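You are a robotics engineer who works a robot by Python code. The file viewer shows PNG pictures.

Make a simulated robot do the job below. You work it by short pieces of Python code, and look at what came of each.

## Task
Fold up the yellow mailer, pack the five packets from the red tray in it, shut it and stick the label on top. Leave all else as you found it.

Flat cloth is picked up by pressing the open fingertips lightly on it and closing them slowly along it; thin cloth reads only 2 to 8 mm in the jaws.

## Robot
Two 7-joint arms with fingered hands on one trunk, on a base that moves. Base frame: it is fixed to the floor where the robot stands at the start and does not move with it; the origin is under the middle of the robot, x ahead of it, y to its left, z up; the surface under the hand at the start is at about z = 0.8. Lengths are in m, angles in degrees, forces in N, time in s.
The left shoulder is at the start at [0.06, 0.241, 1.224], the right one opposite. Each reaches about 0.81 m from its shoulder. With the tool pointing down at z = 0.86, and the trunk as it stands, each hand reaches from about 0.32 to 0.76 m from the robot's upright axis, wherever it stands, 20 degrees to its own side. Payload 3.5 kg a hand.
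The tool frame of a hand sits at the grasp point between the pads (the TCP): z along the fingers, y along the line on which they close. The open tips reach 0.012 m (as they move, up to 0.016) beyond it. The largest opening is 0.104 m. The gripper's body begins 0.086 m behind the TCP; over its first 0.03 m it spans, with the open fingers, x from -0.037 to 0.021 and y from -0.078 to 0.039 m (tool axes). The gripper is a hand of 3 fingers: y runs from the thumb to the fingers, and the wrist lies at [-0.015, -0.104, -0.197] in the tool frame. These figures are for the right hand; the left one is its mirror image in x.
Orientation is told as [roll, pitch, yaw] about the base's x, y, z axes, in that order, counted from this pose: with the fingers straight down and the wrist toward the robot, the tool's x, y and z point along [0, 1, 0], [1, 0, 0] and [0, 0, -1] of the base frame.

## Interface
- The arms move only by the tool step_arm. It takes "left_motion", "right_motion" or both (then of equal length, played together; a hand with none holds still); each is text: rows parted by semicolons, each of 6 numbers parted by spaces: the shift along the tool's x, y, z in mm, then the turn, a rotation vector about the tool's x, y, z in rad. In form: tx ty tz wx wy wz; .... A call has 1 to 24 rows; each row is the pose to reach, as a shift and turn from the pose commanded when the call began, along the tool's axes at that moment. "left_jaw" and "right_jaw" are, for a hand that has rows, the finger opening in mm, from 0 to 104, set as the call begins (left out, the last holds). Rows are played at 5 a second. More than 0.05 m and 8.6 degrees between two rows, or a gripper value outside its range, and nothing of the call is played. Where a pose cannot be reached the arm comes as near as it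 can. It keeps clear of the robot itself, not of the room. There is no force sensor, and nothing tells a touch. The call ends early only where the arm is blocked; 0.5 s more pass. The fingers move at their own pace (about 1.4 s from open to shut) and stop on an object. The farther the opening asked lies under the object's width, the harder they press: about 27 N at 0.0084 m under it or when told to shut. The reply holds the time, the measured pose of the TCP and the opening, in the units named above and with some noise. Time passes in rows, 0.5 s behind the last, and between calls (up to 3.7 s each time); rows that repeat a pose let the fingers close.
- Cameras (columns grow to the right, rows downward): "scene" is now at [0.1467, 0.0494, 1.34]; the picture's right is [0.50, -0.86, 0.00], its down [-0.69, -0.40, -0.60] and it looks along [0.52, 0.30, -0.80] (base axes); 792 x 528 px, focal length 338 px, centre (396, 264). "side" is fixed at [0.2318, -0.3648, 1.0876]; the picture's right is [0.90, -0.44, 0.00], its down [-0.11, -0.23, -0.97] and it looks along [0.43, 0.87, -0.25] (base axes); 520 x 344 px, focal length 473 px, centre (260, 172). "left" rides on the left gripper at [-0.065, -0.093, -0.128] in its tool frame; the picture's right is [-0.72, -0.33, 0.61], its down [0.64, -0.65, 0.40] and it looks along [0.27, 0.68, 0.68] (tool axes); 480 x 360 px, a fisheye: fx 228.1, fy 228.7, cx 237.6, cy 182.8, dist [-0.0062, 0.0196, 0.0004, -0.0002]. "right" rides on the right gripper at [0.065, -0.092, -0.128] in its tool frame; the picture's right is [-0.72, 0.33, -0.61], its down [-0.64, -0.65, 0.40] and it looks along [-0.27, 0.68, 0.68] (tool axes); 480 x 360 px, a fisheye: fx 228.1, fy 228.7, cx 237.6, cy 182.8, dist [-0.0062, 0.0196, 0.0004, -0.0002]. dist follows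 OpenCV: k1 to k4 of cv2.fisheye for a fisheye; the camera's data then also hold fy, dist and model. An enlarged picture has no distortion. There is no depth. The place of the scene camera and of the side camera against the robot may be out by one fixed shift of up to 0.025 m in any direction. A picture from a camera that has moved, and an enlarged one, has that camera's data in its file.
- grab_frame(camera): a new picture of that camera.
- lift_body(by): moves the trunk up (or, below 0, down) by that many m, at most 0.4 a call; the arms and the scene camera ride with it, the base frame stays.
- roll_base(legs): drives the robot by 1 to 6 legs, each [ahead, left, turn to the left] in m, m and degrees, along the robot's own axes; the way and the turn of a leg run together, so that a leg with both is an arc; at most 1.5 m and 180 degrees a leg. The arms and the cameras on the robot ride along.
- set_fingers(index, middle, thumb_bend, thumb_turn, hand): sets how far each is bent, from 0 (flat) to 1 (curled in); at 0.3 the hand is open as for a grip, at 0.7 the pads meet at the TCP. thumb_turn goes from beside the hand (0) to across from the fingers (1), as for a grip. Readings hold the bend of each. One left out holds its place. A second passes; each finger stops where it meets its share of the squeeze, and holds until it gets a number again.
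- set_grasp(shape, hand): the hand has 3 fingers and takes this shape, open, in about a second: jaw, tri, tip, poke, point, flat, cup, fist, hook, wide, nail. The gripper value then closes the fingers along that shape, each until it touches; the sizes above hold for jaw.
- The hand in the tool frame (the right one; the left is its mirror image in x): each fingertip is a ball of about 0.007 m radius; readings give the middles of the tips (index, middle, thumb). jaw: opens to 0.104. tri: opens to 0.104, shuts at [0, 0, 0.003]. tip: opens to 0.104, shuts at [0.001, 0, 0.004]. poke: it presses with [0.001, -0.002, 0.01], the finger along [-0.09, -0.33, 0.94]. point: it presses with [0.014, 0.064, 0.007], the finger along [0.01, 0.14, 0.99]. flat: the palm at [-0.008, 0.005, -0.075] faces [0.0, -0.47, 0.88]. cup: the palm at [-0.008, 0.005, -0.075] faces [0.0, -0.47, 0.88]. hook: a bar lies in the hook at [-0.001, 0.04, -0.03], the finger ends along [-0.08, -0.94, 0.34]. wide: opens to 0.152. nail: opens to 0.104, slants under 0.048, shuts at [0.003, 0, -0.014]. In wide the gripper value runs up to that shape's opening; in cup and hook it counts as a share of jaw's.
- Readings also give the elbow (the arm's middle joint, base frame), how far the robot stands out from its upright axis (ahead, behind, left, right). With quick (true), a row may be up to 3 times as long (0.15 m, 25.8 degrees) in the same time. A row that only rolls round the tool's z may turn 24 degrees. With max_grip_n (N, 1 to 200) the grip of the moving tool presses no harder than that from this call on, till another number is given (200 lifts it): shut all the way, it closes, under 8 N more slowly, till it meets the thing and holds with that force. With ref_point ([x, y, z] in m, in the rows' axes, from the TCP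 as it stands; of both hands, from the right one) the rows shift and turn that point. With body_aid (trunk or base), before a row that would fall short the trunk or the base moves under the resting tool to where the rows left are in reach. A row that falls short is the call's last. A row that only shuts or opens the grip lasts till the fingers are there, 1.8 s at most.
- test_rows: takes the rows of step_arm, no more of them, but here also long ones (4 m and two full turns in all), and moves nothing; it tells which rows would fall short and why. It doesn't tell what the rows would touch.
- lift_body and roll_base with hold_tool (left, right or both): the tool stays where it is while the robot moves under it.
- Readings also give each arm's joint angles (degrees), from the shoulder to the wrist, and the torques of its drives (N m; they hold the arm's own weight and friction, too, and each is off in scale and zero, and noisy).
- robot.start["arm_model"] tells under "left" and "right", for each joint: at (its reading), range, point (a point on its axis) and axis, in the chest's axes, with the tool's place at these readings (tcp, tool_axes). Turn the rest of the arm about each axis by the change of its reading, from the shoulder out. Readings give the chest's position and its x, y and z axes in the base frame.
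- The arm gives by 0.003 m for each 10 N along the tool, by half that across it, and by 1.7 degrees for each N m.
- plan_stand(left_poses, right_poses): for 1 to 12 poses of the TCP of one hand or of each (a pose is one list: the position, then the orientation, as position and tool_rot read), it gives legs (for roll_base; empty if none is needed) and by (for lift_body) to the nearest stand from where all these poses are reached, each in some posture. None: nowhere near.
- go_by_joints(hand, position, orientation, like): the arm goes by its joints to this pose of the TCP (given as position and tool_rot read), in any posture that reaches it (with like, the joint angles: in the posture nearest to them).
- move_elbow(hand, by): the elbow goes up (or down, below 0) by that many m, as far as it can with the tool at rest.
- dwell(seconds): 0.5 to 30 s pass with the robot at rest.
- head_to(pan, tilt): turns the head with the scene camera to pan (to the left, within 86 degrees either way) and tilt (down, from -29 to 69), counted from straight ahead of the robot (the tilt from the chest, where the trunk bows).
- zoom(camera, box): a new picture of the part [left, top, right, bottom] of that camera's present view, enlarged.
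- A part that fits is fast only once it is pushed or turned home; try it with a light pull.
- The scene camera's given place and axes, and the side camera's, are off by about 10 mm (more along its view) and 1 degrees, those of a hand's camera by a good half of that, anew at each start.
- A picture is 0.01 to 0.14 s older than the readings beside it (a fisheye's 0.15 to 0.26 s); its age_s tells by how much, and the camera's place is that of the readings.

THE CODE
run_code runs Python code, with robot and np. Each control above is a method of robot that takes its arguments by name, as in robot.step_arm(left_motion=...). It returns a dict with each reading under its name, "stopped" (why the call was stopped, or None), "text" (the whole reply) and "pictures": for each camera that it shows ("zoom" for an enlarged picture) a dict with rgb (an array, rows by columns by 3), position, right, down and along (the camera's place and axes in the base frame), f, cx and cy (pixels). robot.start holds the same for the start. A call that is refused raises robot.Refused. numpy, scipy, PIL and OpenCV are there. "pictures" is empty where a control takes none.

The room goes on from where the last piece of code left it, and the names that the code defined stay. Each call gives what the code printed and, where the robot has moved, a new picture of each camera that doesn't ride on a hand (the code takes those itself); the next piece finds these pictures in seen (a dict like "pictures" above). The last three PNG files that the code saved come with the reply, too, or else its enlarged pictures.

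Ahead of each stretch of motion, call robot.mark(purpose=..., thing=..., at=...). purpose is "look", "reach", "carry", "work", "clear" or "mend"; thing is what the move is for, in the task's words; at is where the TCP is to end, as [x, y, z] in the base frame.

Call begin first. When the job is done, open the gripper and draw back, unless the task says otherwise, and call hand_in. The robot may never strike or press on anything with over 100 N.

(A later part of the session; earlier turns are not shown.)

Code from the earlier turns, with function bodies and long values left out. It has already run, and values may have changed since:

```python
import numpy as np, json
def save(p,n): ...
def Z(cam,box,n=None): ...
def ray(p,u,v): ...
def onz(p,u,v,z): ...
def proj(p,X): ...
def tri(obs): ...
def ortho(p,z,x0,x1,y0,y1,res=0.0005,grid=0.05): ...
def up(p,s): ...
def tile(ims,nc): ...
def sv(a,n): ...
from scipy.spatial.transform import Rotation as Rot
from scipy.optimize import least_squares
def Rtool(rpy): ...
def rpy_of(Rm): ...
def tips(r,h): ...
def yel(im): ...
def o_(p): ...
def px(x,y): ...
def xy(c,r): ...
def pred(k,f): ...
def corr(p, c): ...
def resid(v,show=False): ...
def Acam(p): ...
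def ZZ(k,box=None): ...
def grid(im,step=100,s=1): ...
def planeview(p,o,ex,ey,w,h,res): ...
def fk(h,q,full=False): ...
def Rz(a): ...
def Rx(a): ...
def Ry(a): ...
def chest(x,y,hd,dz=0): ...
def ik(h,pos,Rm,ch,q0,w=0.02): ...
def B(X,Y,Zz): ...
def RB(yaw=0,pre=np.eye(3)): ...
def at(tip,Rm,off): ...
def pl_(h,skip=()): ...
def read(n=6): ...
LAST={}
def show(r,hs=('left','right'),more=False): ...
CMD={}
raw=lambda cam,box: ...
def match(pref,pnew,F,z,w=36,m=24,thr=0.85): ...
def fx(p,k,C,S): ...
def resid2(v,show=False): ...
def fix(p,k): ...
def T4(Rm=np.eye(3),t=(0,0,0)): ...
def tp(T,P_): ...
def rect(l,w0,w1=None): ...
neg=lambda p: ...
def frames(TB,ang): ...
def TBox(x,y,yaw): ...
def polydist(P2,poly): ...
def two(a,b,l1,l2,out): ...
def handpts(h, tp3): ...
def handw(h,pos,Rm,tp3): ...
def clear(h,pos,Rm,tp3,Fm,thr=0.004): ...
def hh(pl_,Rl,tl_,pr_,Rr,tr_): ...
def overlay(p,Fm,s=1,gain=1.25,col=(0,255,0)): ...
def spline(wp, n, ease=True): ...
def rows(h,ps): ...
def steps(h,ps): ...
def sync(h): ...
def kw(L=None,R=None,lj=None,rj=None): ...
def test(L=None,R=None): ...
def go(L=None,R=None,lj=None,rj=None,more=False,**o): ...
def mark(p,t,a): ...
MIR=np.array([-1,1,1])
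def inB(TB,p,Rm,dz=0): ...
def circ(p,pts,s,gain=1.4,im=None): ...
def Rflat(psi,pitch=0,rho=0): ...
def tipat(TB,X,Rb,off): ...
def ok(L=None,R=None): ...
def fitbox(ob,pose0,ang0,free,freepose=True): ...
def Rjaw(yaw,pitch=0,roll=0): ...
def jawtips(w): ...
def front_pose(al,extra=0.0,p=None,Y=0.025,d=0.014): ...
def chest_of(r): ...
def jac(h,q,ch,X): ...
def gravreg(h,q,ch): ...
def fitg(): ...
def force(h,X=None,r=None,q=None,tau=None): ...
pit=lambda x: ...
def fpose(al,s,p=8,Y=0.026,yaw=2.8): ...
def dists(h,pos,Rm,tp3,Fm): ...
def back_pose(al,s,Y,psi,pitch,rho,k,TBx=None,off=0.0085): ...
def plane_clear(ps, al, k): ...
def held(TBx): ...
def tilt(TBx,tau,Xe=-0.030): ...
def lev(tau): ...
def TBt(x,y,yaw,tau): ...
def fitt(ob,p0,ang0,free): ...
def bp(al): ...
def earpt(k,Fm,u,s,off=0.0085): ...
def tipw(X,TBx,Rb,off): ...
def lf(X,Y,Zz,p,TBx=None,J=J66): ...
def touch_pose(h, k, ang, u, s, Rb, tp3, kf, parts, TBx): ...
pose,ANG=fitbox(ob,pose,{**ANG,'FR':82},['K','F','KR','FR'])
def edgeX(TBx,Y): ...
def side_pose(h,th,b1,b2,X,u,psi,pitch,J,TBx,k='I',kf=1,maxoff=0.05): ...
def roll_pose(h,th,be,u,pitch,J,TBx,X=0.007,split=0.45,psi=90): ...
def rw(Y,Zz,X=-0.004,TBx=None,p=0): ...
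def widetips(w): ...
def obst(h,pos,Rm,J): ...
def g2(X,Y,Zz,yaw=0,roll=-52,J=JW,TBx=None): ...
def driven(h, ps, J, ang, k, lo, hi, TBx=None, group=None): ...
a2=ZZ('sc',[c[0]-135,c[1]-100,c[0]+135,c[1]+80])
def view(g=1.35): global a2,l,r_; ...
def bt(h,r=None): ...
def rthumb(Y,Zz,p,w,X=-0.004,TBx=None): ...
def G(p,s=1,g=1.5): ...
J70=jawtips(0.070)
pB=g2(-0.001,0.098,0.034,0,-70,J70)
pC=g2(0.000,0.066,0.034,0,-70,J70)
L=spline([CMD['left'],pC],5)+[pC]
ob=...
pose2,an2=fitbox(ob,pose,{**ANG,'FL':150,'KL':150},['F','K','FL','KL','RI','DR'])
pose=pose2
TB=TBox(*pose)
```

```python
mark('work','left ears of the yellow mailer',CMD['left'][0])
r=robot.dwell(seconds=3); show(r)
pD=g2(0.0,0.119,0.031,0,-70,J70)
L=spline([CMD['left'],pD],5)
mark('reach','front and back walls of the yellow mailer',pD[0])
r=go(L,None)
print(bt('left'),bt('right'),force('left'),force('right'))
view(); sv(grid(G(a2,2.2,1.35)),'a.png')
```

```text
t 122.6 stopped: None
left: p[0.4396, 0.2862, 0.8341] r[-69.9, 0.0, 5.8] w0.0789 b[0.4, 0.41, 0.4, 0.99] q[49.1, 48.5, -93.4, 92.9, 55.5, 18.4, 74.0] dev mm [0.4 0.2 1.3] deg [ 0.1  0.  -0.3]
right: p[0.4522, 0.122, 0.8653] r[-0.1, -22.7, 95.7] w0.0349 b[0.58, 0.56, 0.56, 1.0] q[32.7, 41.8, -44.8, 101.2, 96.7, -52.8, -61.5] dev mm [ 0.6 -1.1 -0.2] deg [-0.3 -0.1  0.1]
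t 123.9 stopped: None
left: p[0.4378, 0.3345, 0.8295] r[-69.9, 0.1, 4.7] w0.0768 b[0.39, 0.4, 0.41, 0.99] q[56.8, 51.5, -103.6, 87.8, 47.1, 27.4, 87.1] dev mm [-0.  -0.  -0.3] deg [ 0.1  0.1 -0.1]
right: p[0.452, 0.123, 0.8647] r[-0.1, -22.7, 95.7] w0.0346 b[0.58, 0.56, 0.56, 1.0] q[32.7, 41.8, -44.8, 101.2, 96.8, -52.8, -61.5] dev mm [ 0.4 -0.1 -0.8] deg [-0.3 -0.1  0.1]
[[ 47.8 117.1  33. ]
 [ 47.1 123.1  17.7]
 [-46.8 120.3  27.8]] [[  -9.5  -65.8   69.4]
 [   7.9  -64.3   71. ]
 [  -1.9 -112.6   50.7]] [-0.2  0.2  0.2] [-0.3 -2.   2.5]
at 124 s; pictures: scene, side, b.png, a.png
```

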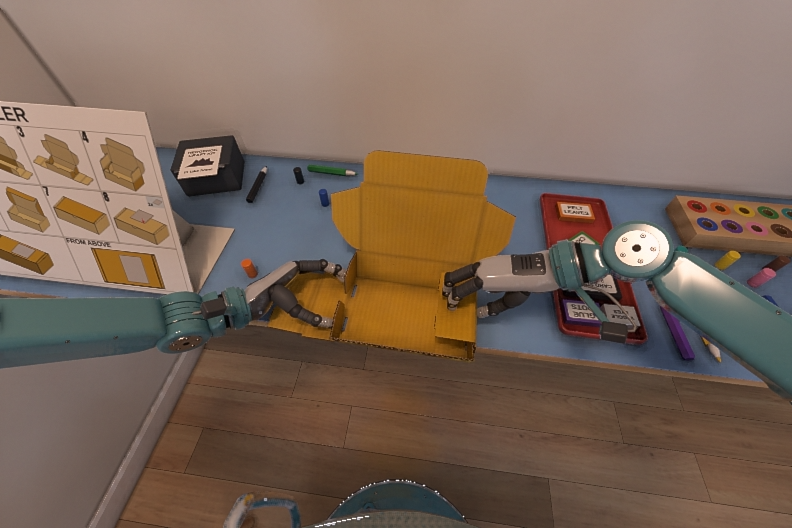

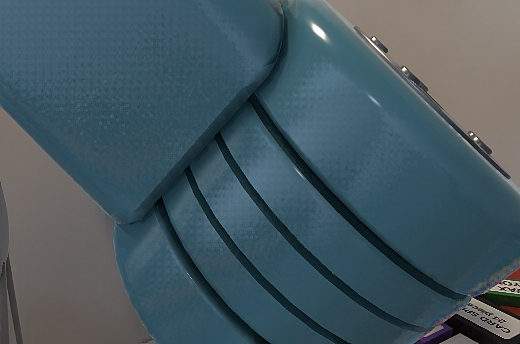

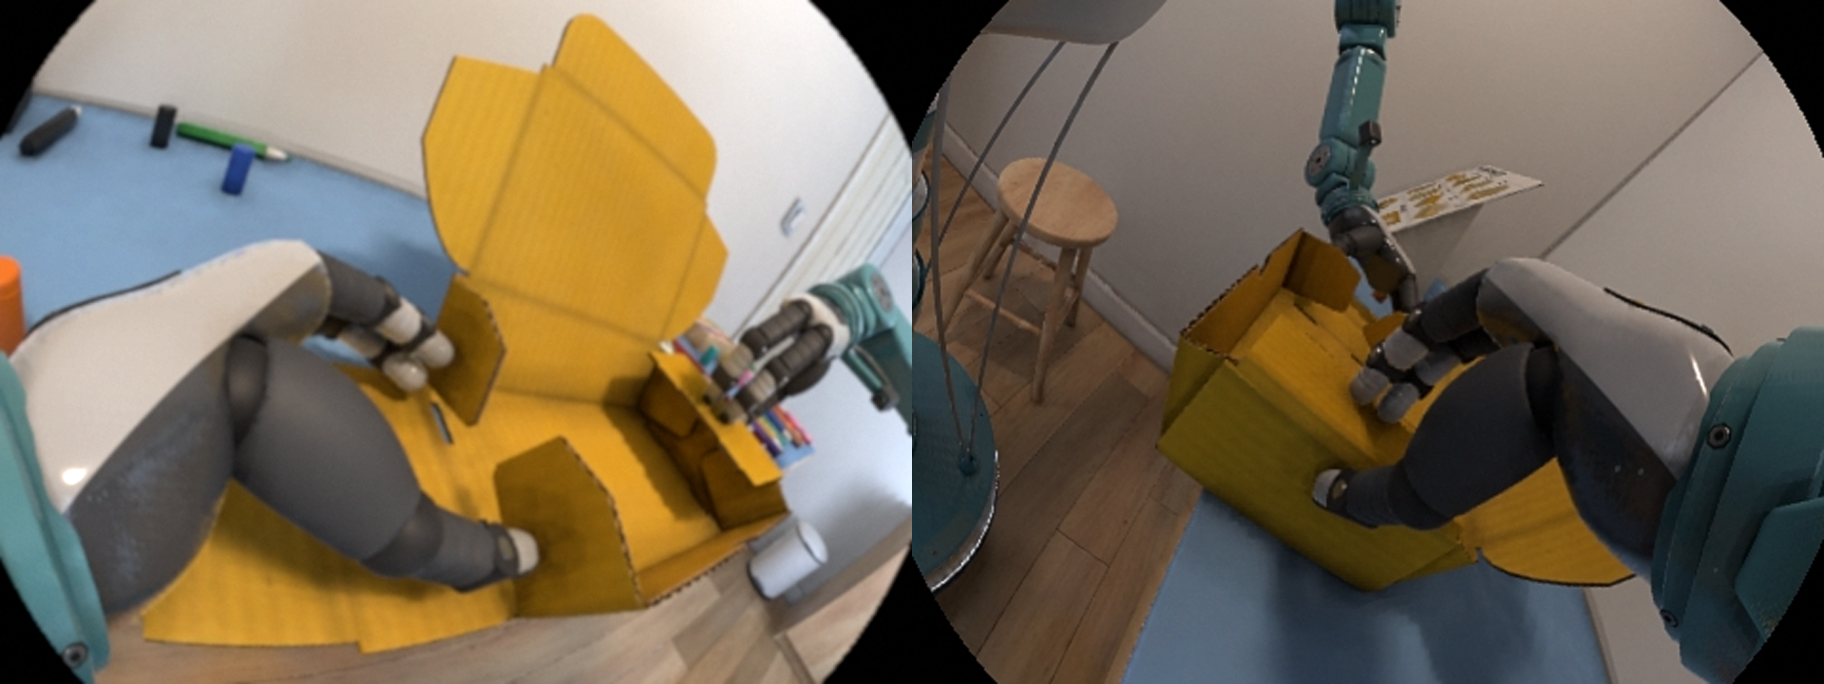

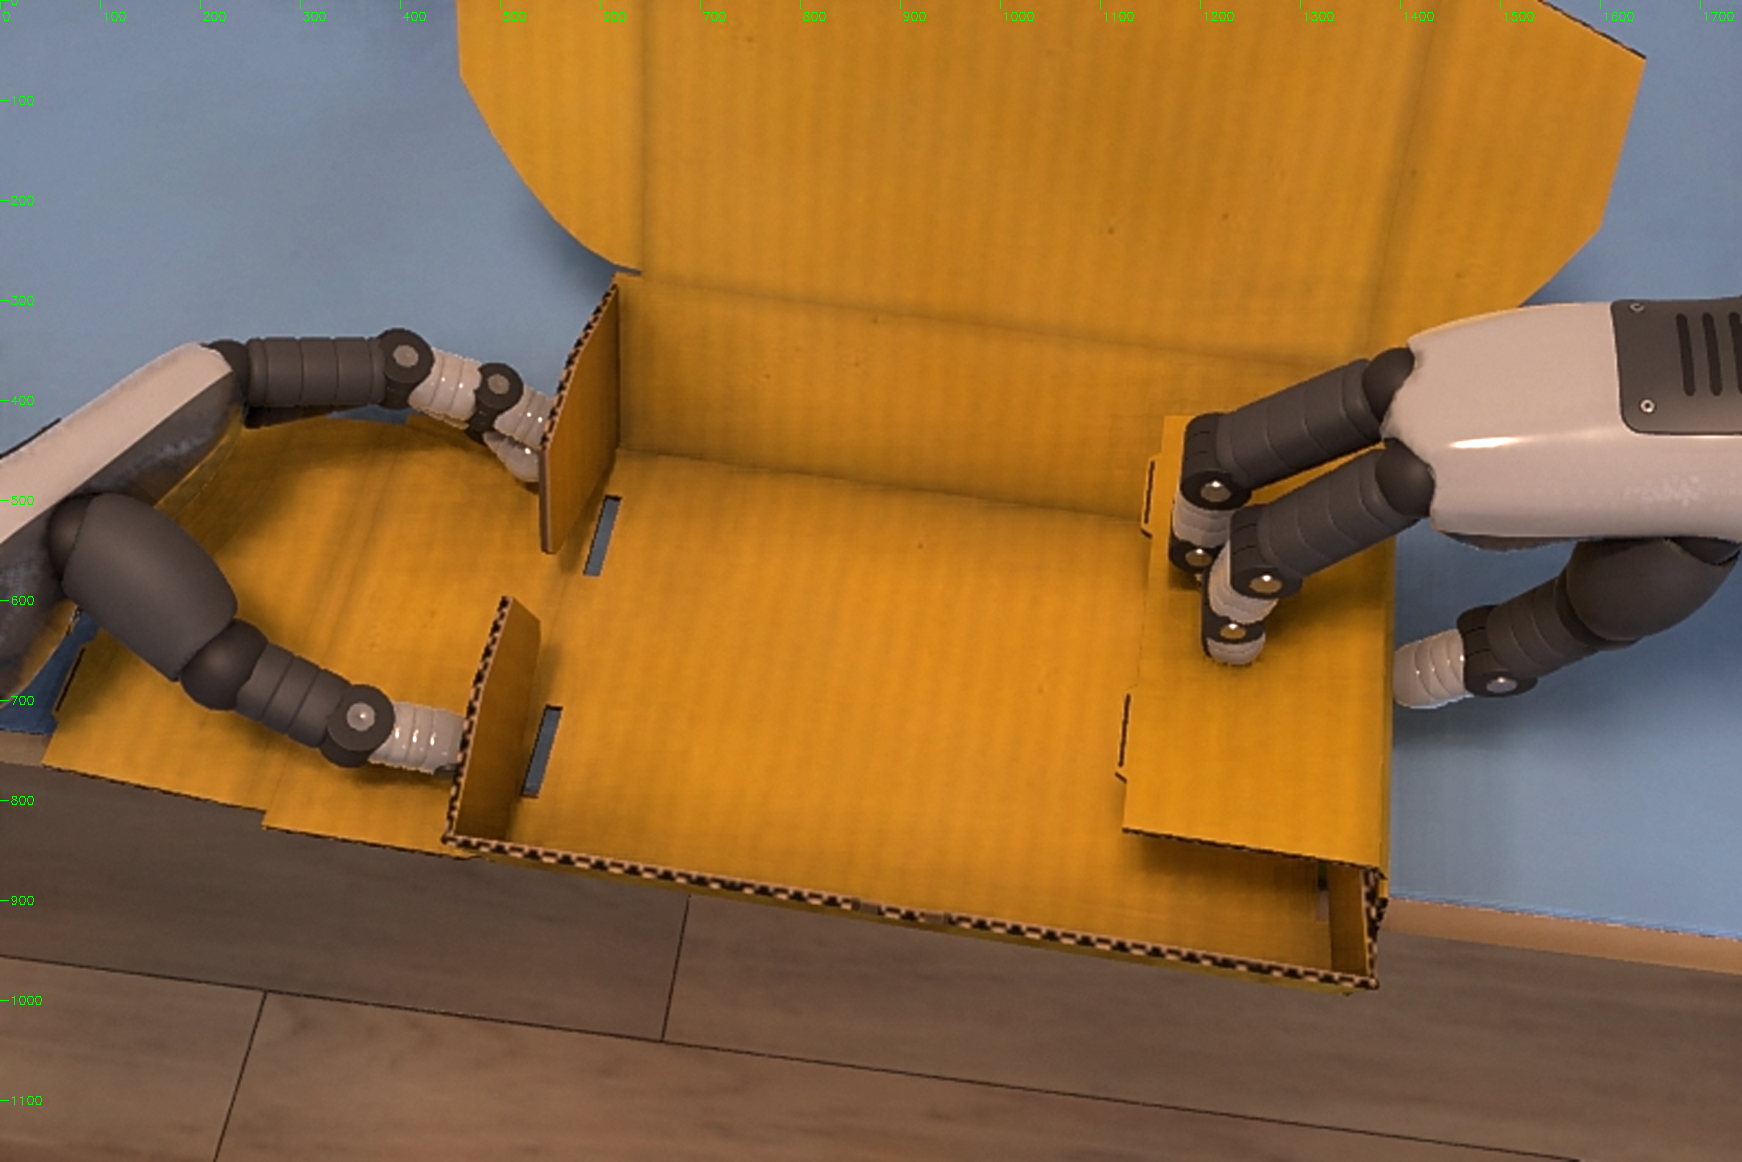

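```python
ob=[(a2,2.2,602,535,'base',(0.0335,0.101)),(a2,2.2,542,751,'base',(-0.0335,0.101)),(a2,2.2,621,447,'base',(0.062,0.1045)),
(a2,2.2,1374,984,'F',(0.057,0.1045,0)),(a2,2.2,447,840,'F',(0.057,-0.1045,0)),(a2,2.2,618,275,'K',(0.0575,0.1045,0)),
(a2,2.2,1124,828,'RI',(0.0545,-0.058,0)),(a2,2.2,546,552,'KL',(0.0595,-0.006,0)),(a2,2.2,507,598,'FL',(0.0595,0.04,0)),(a2,2.2,1645,57,'DR',(0.0485,0.1)),(a2,2.2,263,826,'LO',(0.057,0.065)),(a2,2.2,462,75,'DL',(0.0485,-0.054)),(a2,2.2,43,765,'LI',(0.0545,0.058))]
pose2,an2=fitbox(ob,pose,{**ANG,'FL':88,'KL':88},['F','K','FL','KL','RI','DR'])
pose=pose2; ANG.update(an2); TB=TBox(*pose); iT=np.linalg.inv(TB)
print(bt('left'),bt('right'))
for X,Y,Z_ in ((0.0015,0.104,0.027),(0.0015,0.101,0.027),(0.002,0.104,0.029),(0.002,0.101,0.025)):
    ps=g2(X,Y,Z_,0,-70)
    for w,an in ((0.152,{}),(0.14,dict(F=84,K=84)),(0.134,dict(F=90,K=90))):
        J=widetips(w); Fm=frames(TB,{**ANG,**an})
        print(Y,w,np.round(np.array([tp(iT,ps[0]+ps[1]@(j*MIR)) for j in J])*1000).tolist(),clear('left',*ps,J,Fm,0.003))
```

```text
pose [0.4483 0.2127 4.1809] {'F': 69.8, 'FR': 98.0, 'FL': 88.5, 'K': 68.7, 'lid': -0.6, 'DR': 8.6, 'KR': 98.0, 'KL': 86.3, 'RO': 90.0, 'RS': 45.0, 'RI': 47.8} res [0.4 0.1 2.  0.6 0.6 0.3 1.  0.1 0.4 0.8 1.  1.1 0.8]
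[[ 45.7 116.8  33. ]
 [ 45.  122.7  17.7]
 [-48.9 119.   27.8]] [[  -9.6  -66.7   69.4]
 [   7.7  -65.1   71. ]
 [  -1.6 -113.5   50.7]]
0.104 0.152 [[85.0, 103.0, 30.0], [86.0, 108.0, 13.0], [-82.0, 105.0, 24.0]] ['F/thumb:-0', 'K/index:-1', 'FL/thumb:-0', 'KL/index:-1']
0.104 0.14 [[79.0, 98.0, 28.0], [80.0, 103.0, 12.0], [-76.0, 100.0, 23.0]] ['F/thumb:-1', 'K/index:-1', 'FL/thumb:-1', 'KL/index:-1']
0.104 0.134 [[76.0, 96.0, 27.0], [77.0, 101.0, 11.0], [-73.0, 98.0, 22.0]] ['F/thumb:-2', 'K/index:-1', 'FL/thumb:-2', 'KL/index:-1']
0.101 0.152 [[85.0, 100.0, 30.0], [86.0, 105.0, 13.0], [-82.0, 102.0, 24.0]] ['F/thumb:-2', 'K/index:-3', 'FL/thumb:-2', 'KL/index:-3']
0.101 0.14 [[79.0, 95.0, 28.0], [80.0, 100.0, 12.0], [-76.0, 97.0, 23.0]] ['F/thumb:-2', 'K/index:-2', 'FL/thumb:-2', 'KL/index:-2']
0.101 0.134 [[76.0, 93.0, 27.0], [77.0, 98.0, 11.0], [-73.0, 95.0, 22.0]] ['F/thumb:-4', 'K/index:-3', 'FL/thumb:-4', 'KL/index:-3']
0.104 0.152 [[86.0, 103.0, 32.0], [87.0, 108.0, 15.0], [-82.0, 105.0, 26.0]] ['F/thumb:-1', 'K/index:-2', 'FL/thumb:-1', 'KL/index:-2']
0.104 0.14 [[80.0, 98.0, 30.0], [81.0, 103.0, 14.0], [-76.0, 100.0, 25.0]] ['F/thumb:-2', 'K/index:-0', 'FL/thumb:-2', 'KL/index:-0']
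0.104 0.134 [[77.0, 96.0, 29.0], [78.0, 101.0, 13.0], [-73.0, 98.0, 24.0]] ['F/thumb:-3', 'K/index:-1', 'FL/thumb:-3', 'KL/index:-1']
0.101 0.152 [[86.0, 100.0, 28.0], [87.0, 105.0, 11.0], [-82.0, 102.0, 22.0]] ['F/thumb:-2', 'K/index:-2', 'FL/thumb:-2', 'KL/index:-2']
0.101 0.14 [[80.0, 95.0, 26.0], [81.0, 100.0, 10.0], [-76.0, 97.0, 21.0]] ['F/thumb:-2', 'K/index:-2', 'FL/thumb:-2', 'KL/index:-2', 'table/middle:3']
0.101 0.134 [[77.0, 93.0, 25.0], [78.0, 98.0, 9.0], [-73.0, 95.0, 20.0]] ['F/thumb:-4', 'K/index:-2', 'FL/thumb:-4', 'KL/index:-2', 'table/middle:2']
at 124 s; pictures: none, as the robot has not moved
```

```python
pE=g2(0.001,0.1045,0.0255,0,-70)
pM=g2(0.001,0.122,0.028,0,-70)
L=spline([CMD['left'],pM],5,ease=False)+spline([pM,pE],3)
mark('reach','front and back walls of the yellow mailer',pE[0])
r=go(L,None,lj=152)
print(bt('left'),bt('right'),force('left'),force('right'))
view(); sv(grid(G(a2,2.2,1.35)),'a.png')
```

```text
t 125.9 stopped: None
left: p[0.4434, 0.3068, 0.8197] r[-69.8, 0.1, 4.1] w0.1516 b[0.14, 0.16, 0.0, 1.0] q[54.2, 47.3, -101.0, 86.2, 48.6, 25.1, 84.0] dev mm [0.3 1.1 1.1] deg [ 0.2  0.1 -0.1]
right: p[0.4521, 0.1231, 0.8646] r[-0.1, -22.7, 95.7] w0.0346 b[0.58, 0.56, 0.57, 1.0] q[32.7, 41.8, -44.7, 101.2, 96.8, -52.8, -61.5] dev mm [ 0.5 -0.  -0.9] deg [-0.3 -0.1  0.1]
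[[ 84.6 106.6  29.6]
 [ 84.5 109.4  13.4]
 [-81.8 108.4  24.7]] [[  -9.5  -66.7   69.3]
 [   7.8  -65.    70.9]
 [  -1.5 -113.4   50.6]] [ 0.2  1.5 -0.4] [ 0.3 -1.   1.2]
at 126 s; pictures: scene, side, b.png, a.png
```

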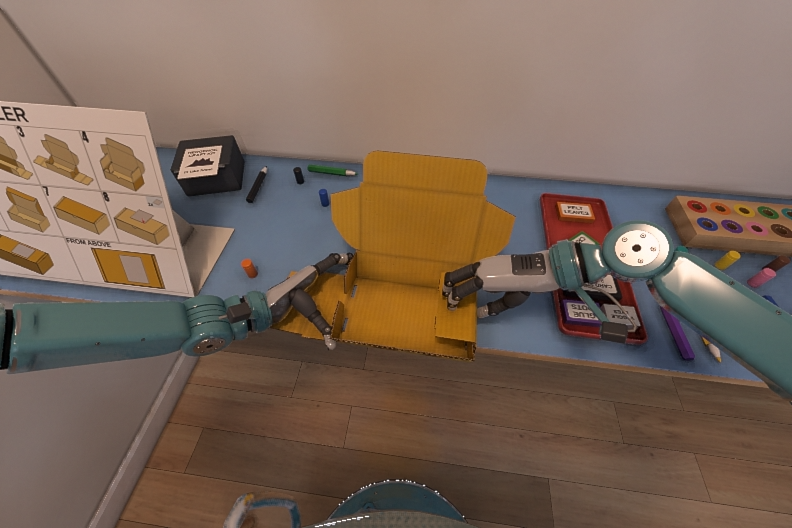

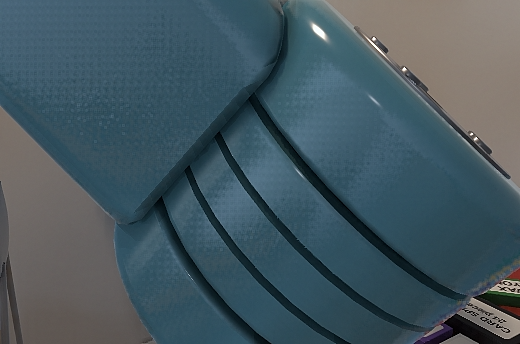

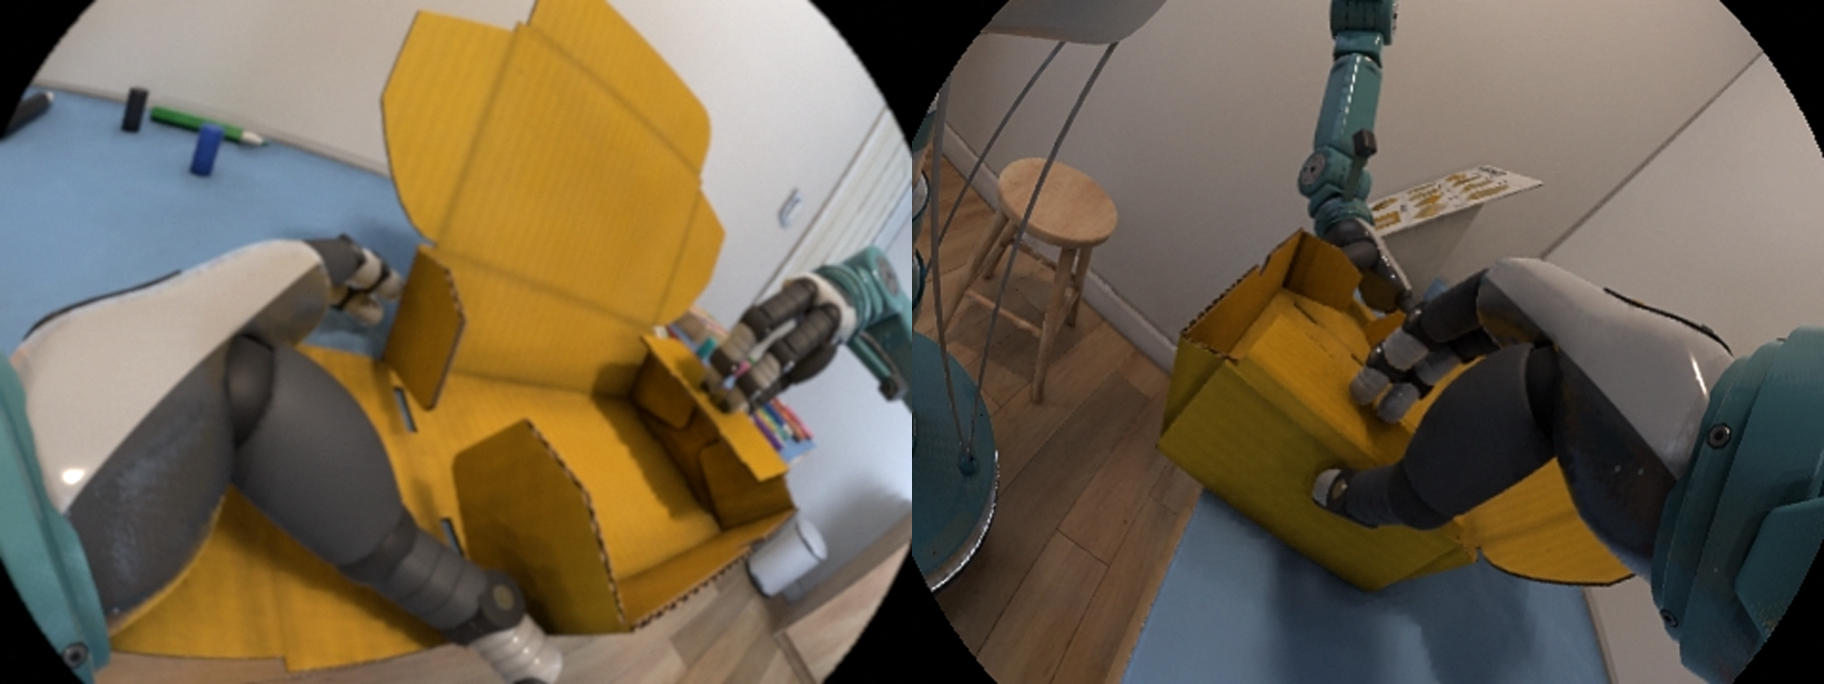

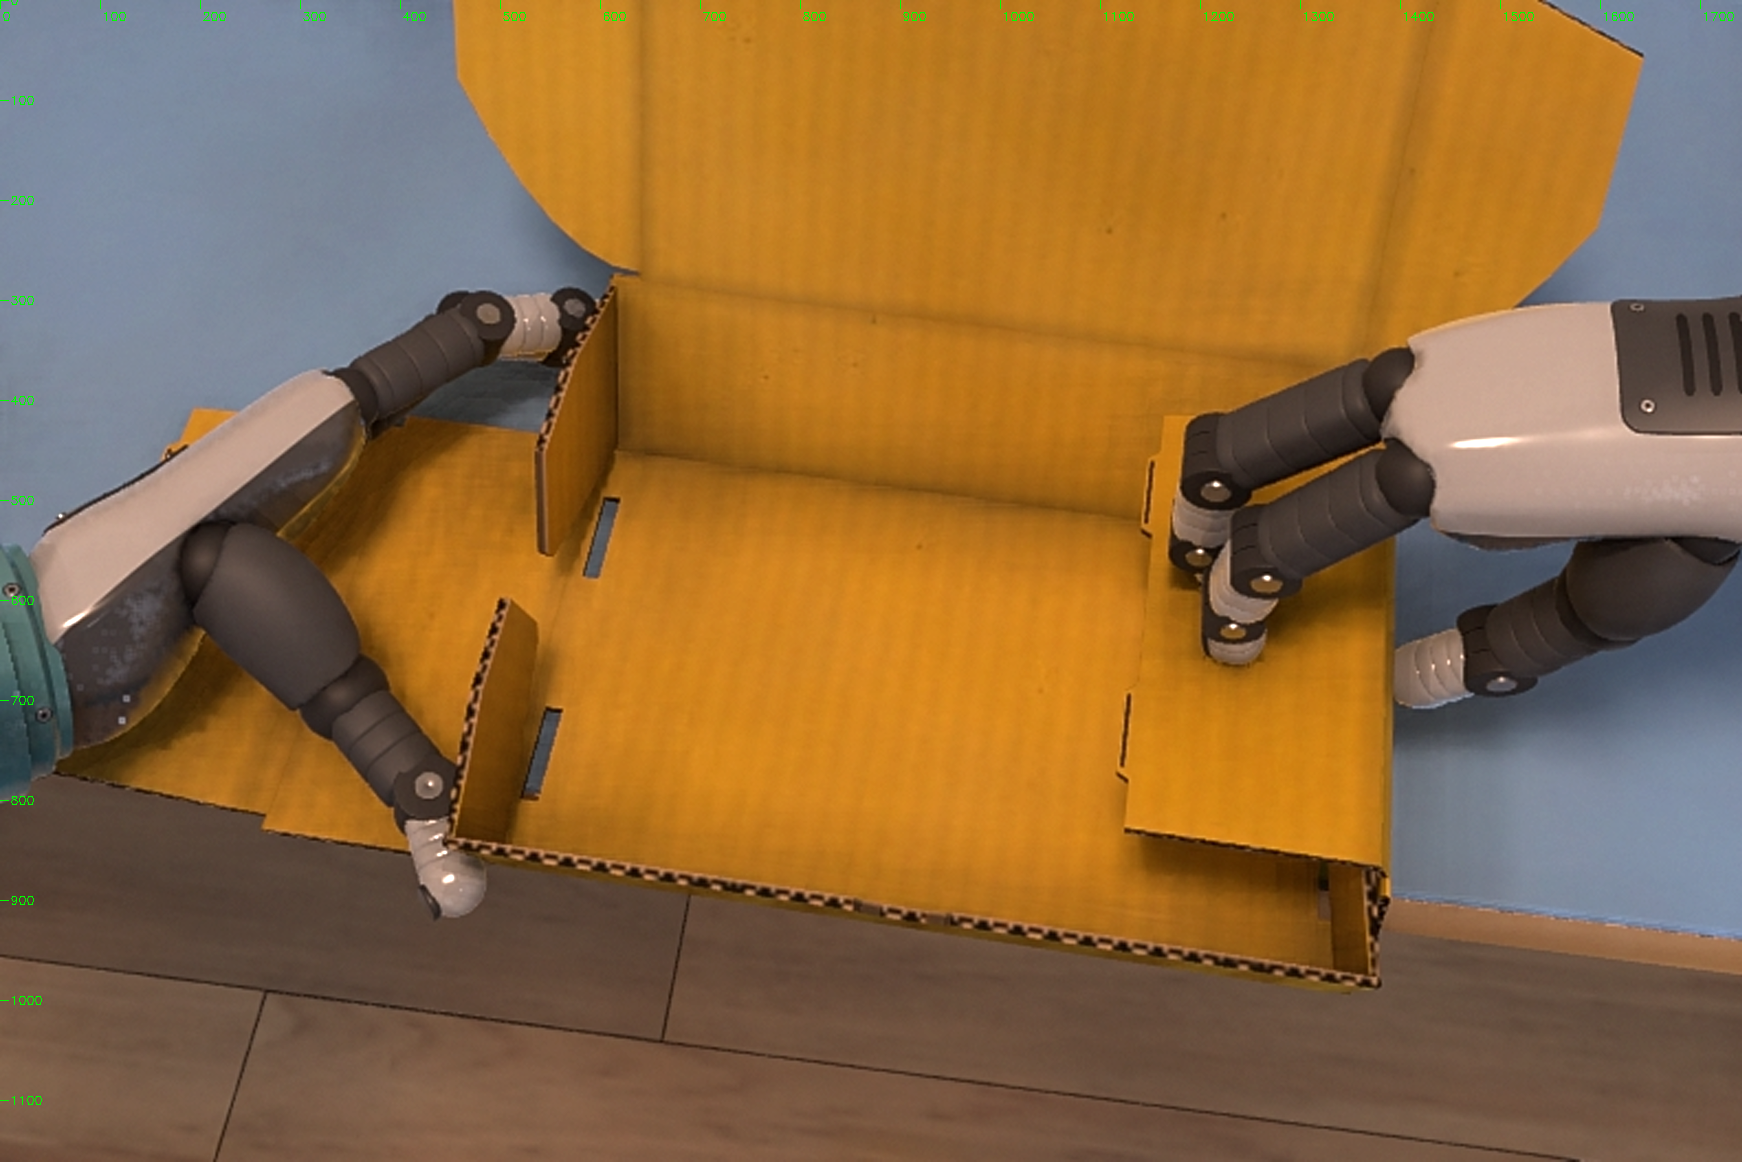

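```python
def g3(X,Y,Zz,w,roll=-76,dz=0,TBx=None):
    J=jawtips(w)*MIR; best=None
    for sp in np.arange(-35,35.1,0.25):
        Rb=Rjaw(0,0,roll)@Rz(sp); d=Rb@(J[1]-J[2]); e=abs(d[2]-dz)
        if best is None or e<best[0]: best=(e,Rb,sp)
    Rb=best[1]
    return tipat(TB if TBx is None else TBx,(X,Y,Zz),Rb,(J[1]+J[2])/2),best[2]
for w,Zz,an in ((0.060,0.0695,dict(F=69.8,K=68.7)),(0.045,0.0655,dict(F=77,K=76)),(0.030,0.0605,dict(F=84,K=84)),(0.016,0.055,dict(F=91,K=91))):
    ps,sp=g3(-0.002,0.099,Zz,w); J=jawtips(w)
    print(w,sp,np.round(np.array([tp(iT,ps[0]+ps[1]@(j*MIR)) for j in J])*1000).tolist(),clear('left',*ps,J,frames(TB,{**ANG,**an}),0.004),obst('left',*ps,J))
    print(ik('left',*ps,chest_of(LAST),LAST['left_joint angles']))
```

```text
0.06 8.5 [[33.0, 95.0, 86.0], [36.0, 98.0, 69.0], [-40.0, 100.0, 70.0]] ['FL/thumb:1', 'KL/middle:1'] {'orange cap': 83, 'blue cap': 188, 'card': 84}
(array([ 44.50150156,  51.87583414, -83.85177678,  90.12736989,
        28.04673146,  29.59331598,  96.718818  ]), np.float64(8.024222306324043e-16), np.float64(53.872630105690945), array([0.12944448, 0.61794678, 1.06117195]))
0.045 10.75 [[25.0, 95.0, 82.0], [29.0, 98.0, 66.0], [-33.0, 100.0, 65.0]] ['FL/thumb:-0', 'KL/middle:0'] {'orange cap': 80, 'blue cap': 192, 'card': 80}
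(array([ 43.36469856,  50.82395988, -82.88145829,  88.04039187,
        26.5370682 ,  31.90661783,  95.80276678]), np.float64(2.191319194443867e-16), np.float64(55.95960813097136), array([0.12970476, 0.61409198, 1.0557333 ]))
0.03 14.0 [[17.0, 95.0, 77.0], [21.0, 98.0, 60.0], [-25.0, 100.0, 61.0]] ['FL/thumb:-2', 'KL/middle:-1'] {'orange cap': 76, 'blue cap': 194, 'card': 74}
(array([ 41.95715202,  49.31803613, -81.57922631,  85.06910051,
        24.49004847,  35.23254997,  94.44717066]), np.float64(5.536767256320345e-16), np.float64(58.93089948703711), array([0.13036908, 0.60850978, 1.04845016]))
0.016 20.0 [[9.0, 95.0, 71.0], [15.0, 98.0, 55.0], [-19.0, 100.0, 55.0]] ['FL/thumb:-3', 'KL/middle:-1'] {'orange cap': 69, 'blue cap': 194, 'card': 65}
(array([ 40.08862833,  46.804819  , -79.4489408 ,  80.13167618,
        21.15478712,  41.09120785,  91.85425871]), np.float64(4.2775056630886573e-16), np.float64(63.86832382361412), array([0.13224314, 0.59904436, 1.03749209]))
at 126 s; pictures: none, as the robot has not moved
```

```python
W1=g3(0.0,0.106,0.046,0.06)[0]; W2=g3(-0.001,0.108,0.076,0.06)[0]; W3=g3(-0.002,0.099,0.0735,0.06)[0]
L1=spline([CMD['left'],W1,W2],4); L2=spline([W2,W3],6)
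Fm=frames(TB,ANG)
for p_ in L1: print(clear('left',*p_,widetips(0.152),Fm,0.004),np.round(np.array([tp(iT,p_[0]+p_[1]@(j*MIR)) for j in widetips(0.152)])*1000).tolist())
for p_,w in zip(L2,(0.14,0.125,0.11,0.09,0.075,0.06)): print(clear('left',*p_,widetips(w),Fm,0.004))
print(ok(L1,None))
mark('reach','left ears of the yellow mailer',W3[0])
r=go(L1,None)
r=go(L2,None,lj=60,more=True)
print(bt('left'),bt('right'),force('left'),force('right'))
view(); sv(grid(G(a2,2.2,1.35)),'a.png')
```

```text
['K/index:-2', 'KL/index:-2'] [[84.0, 109.0, 40.0], [85.0, 113.0, 23.0], [-83.0, 113.0, 27.0]]
['DL/index:-2'] [[82.0, 115.0, 65.0], [85.0, 119.0, 48.0], [-83.0, 123.0, 39.0]]
['DL/middle:-1'] [[80.0, 118.0, 89.0], [84.0, 121.0, 73.0], [-84.0, 126.0, 60.0]]
[] [[80.0, 118.0, 103.0], [83.0, 121.0, 87.0], [-84.0, 126.0, 73.0]]
[]
[]
['FL/thumb:4']
['FL/thumb:2']
['FL/thumb:2']
[]
True
t 127.2 stopped: None
left: p[0.4399, 0.3227, 0.8829] r[-75.8, -8.0, 2.2] w0.1516 b[0.14, 0.16, 0.0, 1.0] q[58.4, 52.8, -102.7, 91.0, 46.0, 34.7, 85.5] dev mm [0.9 0.2 0.2] deg [0.  0.2 0.1]
right: p[0.4505, 0.1223, 0.8651] r[-0.2, -23.1, 95.9] w0.0345 b[0.58, 0.56, 0.57, 1.0] q[32.7, 41.9, -44.6, 101.4, 97.1, -52.9, -61.7] dev mm [-1.1 -0.8 -0.4] deg [ 0.1 -0.2  0.3]
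t 129.9 stopped: None
left: p[0.4398, 0.312, 0.8819] r[-75.9, -8.2, 2.2] w0.1145 b[0.33, 0.35, 0.34, 1.0] q[57.5, 51.9, -101.8, 91.4, 46.7, 33.7, 84.0] dev mm [ 1.1 -1.5  1.7] deg [-0.1  0.   0.1]
   tips(tool) [[-0.0053, 0.0587, -0.0018], [0.0111, 0.0532, 0.0024], [-0.0015, -0.03, 0.0047]] tau [8.02, 3.12, 4.81, 3.36, -0.06, 0.87, -0.16] elbow [0.1545, 0.6273, 1.0867]
right: p[0.4517, 0.1211, 0.8667] r[0.0, -22.7, 95.8] w0.0347 b[0.57, 0.56, 0.57, 1.0] q[32.7, 41.9, -44.7, 101.3, 96.8, -52.8, -61.5] dev mm [ 0.1 -2.   1.2] deg [-0.3 -0.   0.2]
   tips(tool) [[0.0064, 0.024, 0.004], [-0.0112, 0.0251, 0.0032], [0.0002, -0.0266, 0.0037]] tau [10.83, 3.61, 3.98, 3.34, 0.4, 0.27, 0.18] elbow [0.2931, -0.2534, 1.0223]
[[ 56.1  98.1  95.3]
 [ 53.   98.1  77.8]
 [-31.1  95.7  77.4]] [[ -10.3  -68.1   71.8]
 [   7.2  -66.9   72.9]
 [  -2.8 -114.7   52.5]] [ 1.5  1.2 -0.3] [-0.5 -1.9  2.5]
at 130 s; pictures: scene, side, b.png, a.png
```

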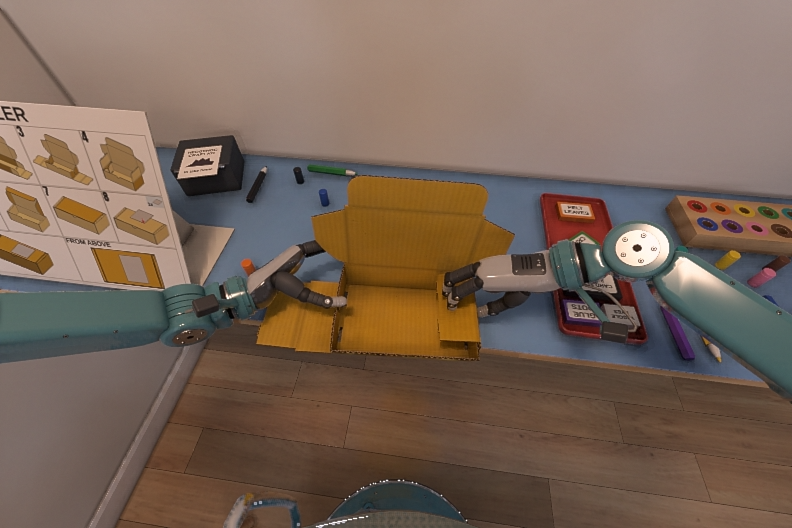

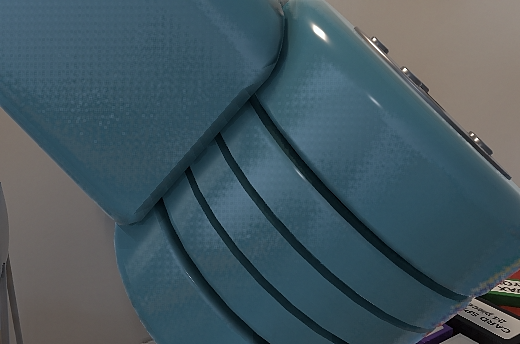

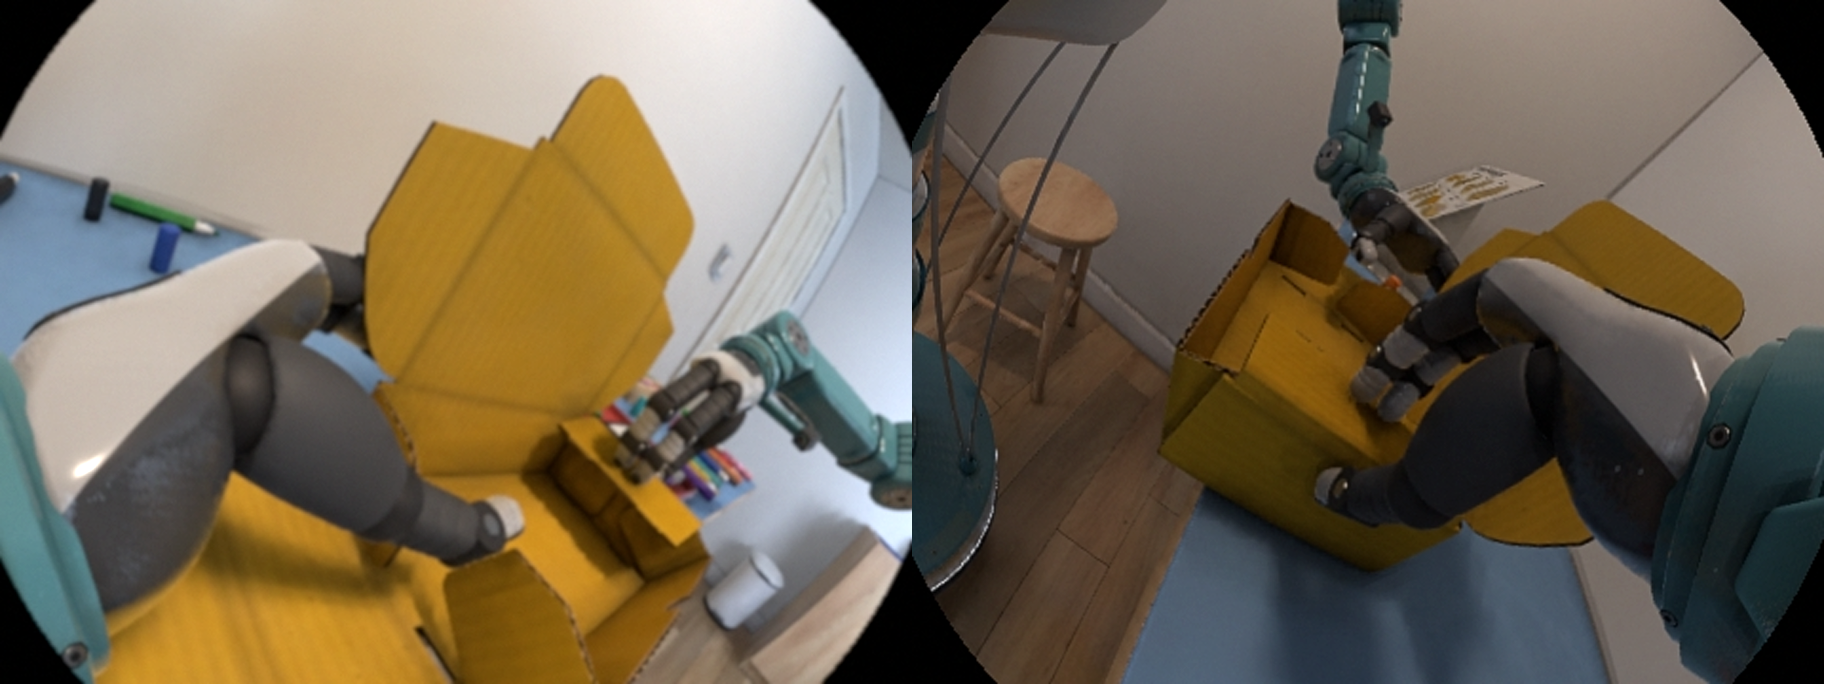

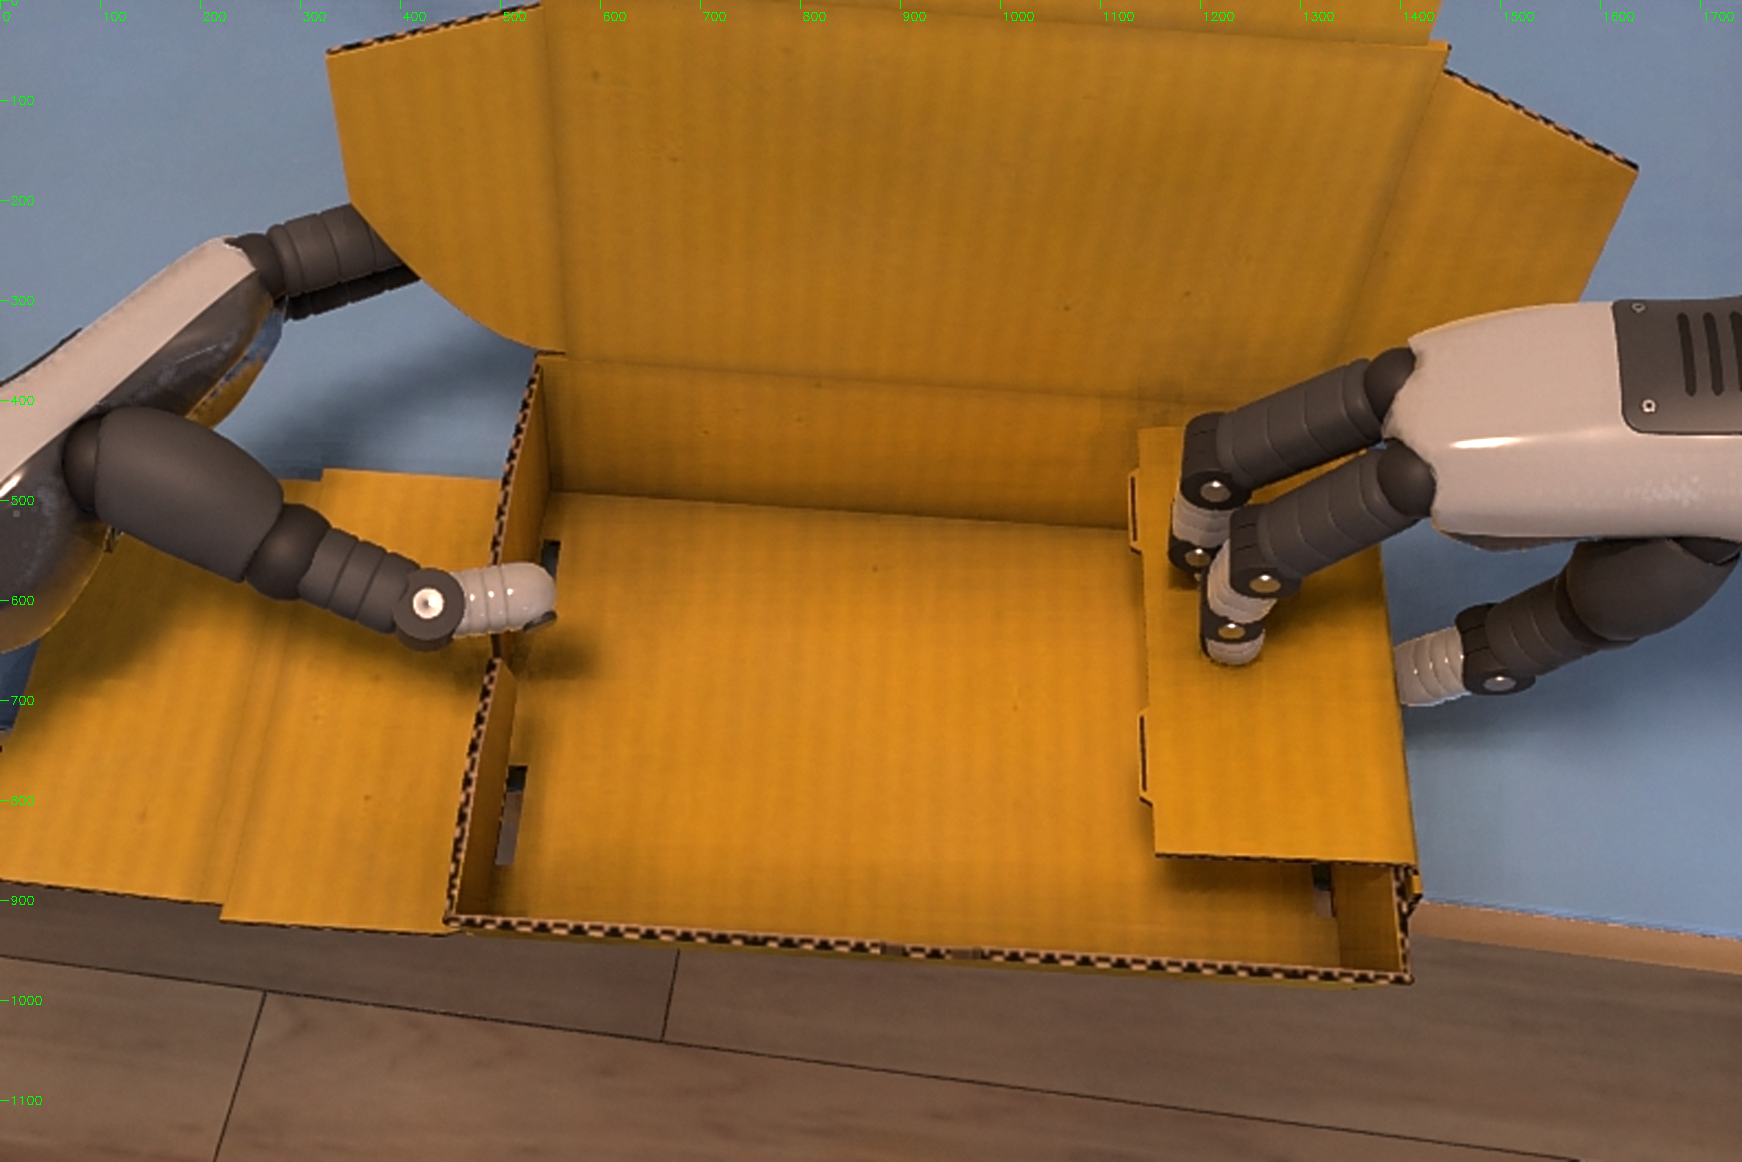

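```python
def fit6(ob,TB0,ang0,free,tilt=True):
    def mk(v):
        T=TB0.copy(); T[:3,:3]=TB0[:3,:3]@Rot.from_rotvec(np.radians([v[3] if tilt else 0,v[4] if tilt else 0,v[5]])).as_matrix(); T[:3,3]=TB0[:3,3]+np.array([v[0],v[1],v[2] if tilt else 0])*1e-3; return T
    def f(v):
        an=dict(ang0); an.update(zip(free,v[6:])); Fm=frames(mk(v),an); o=[]
        for p,s,u,v_,k,l in ob:
            X=tp(Fm[k],np.r_[l,0.0015][:3]); o+=list((proj(p,X)-((np.array([u,v_])+.5)/s-.5))/p['f']*np.linalg.norm(X-p['position'])*1000)
        return np.r_[o,0.05*v[2:5]]
    s=least_squares(f,np.r_[np.zeros(6),[ang0.get(k,0) for k in free]])
    an=dict(ang0); an.update(zip(free,np.round(s.x[6:],1))); fu=s.fun[:-3]
    print('d',np.round(s.x[:6],1),{k:float(an[k]) for k in free},'res',np.round(np.hypot(fu[::2],fu[1::2]),1))
    return mk(s.x),an
zr=ZZ('R',[110,80,400,320]); zl=ZZ('L',[150,30,400,360])
sv(grid(G(zr,3.2,1.7)),'b.png'); sv(grid(G(zl,3.2,1.5)),'c.png'); print(zr['rgb'].shape,zl['rgb'].shape)
```

```text
(480, 480, 3) (480, 480, 3)
at 131 s; pictures: b.png, c.png
```

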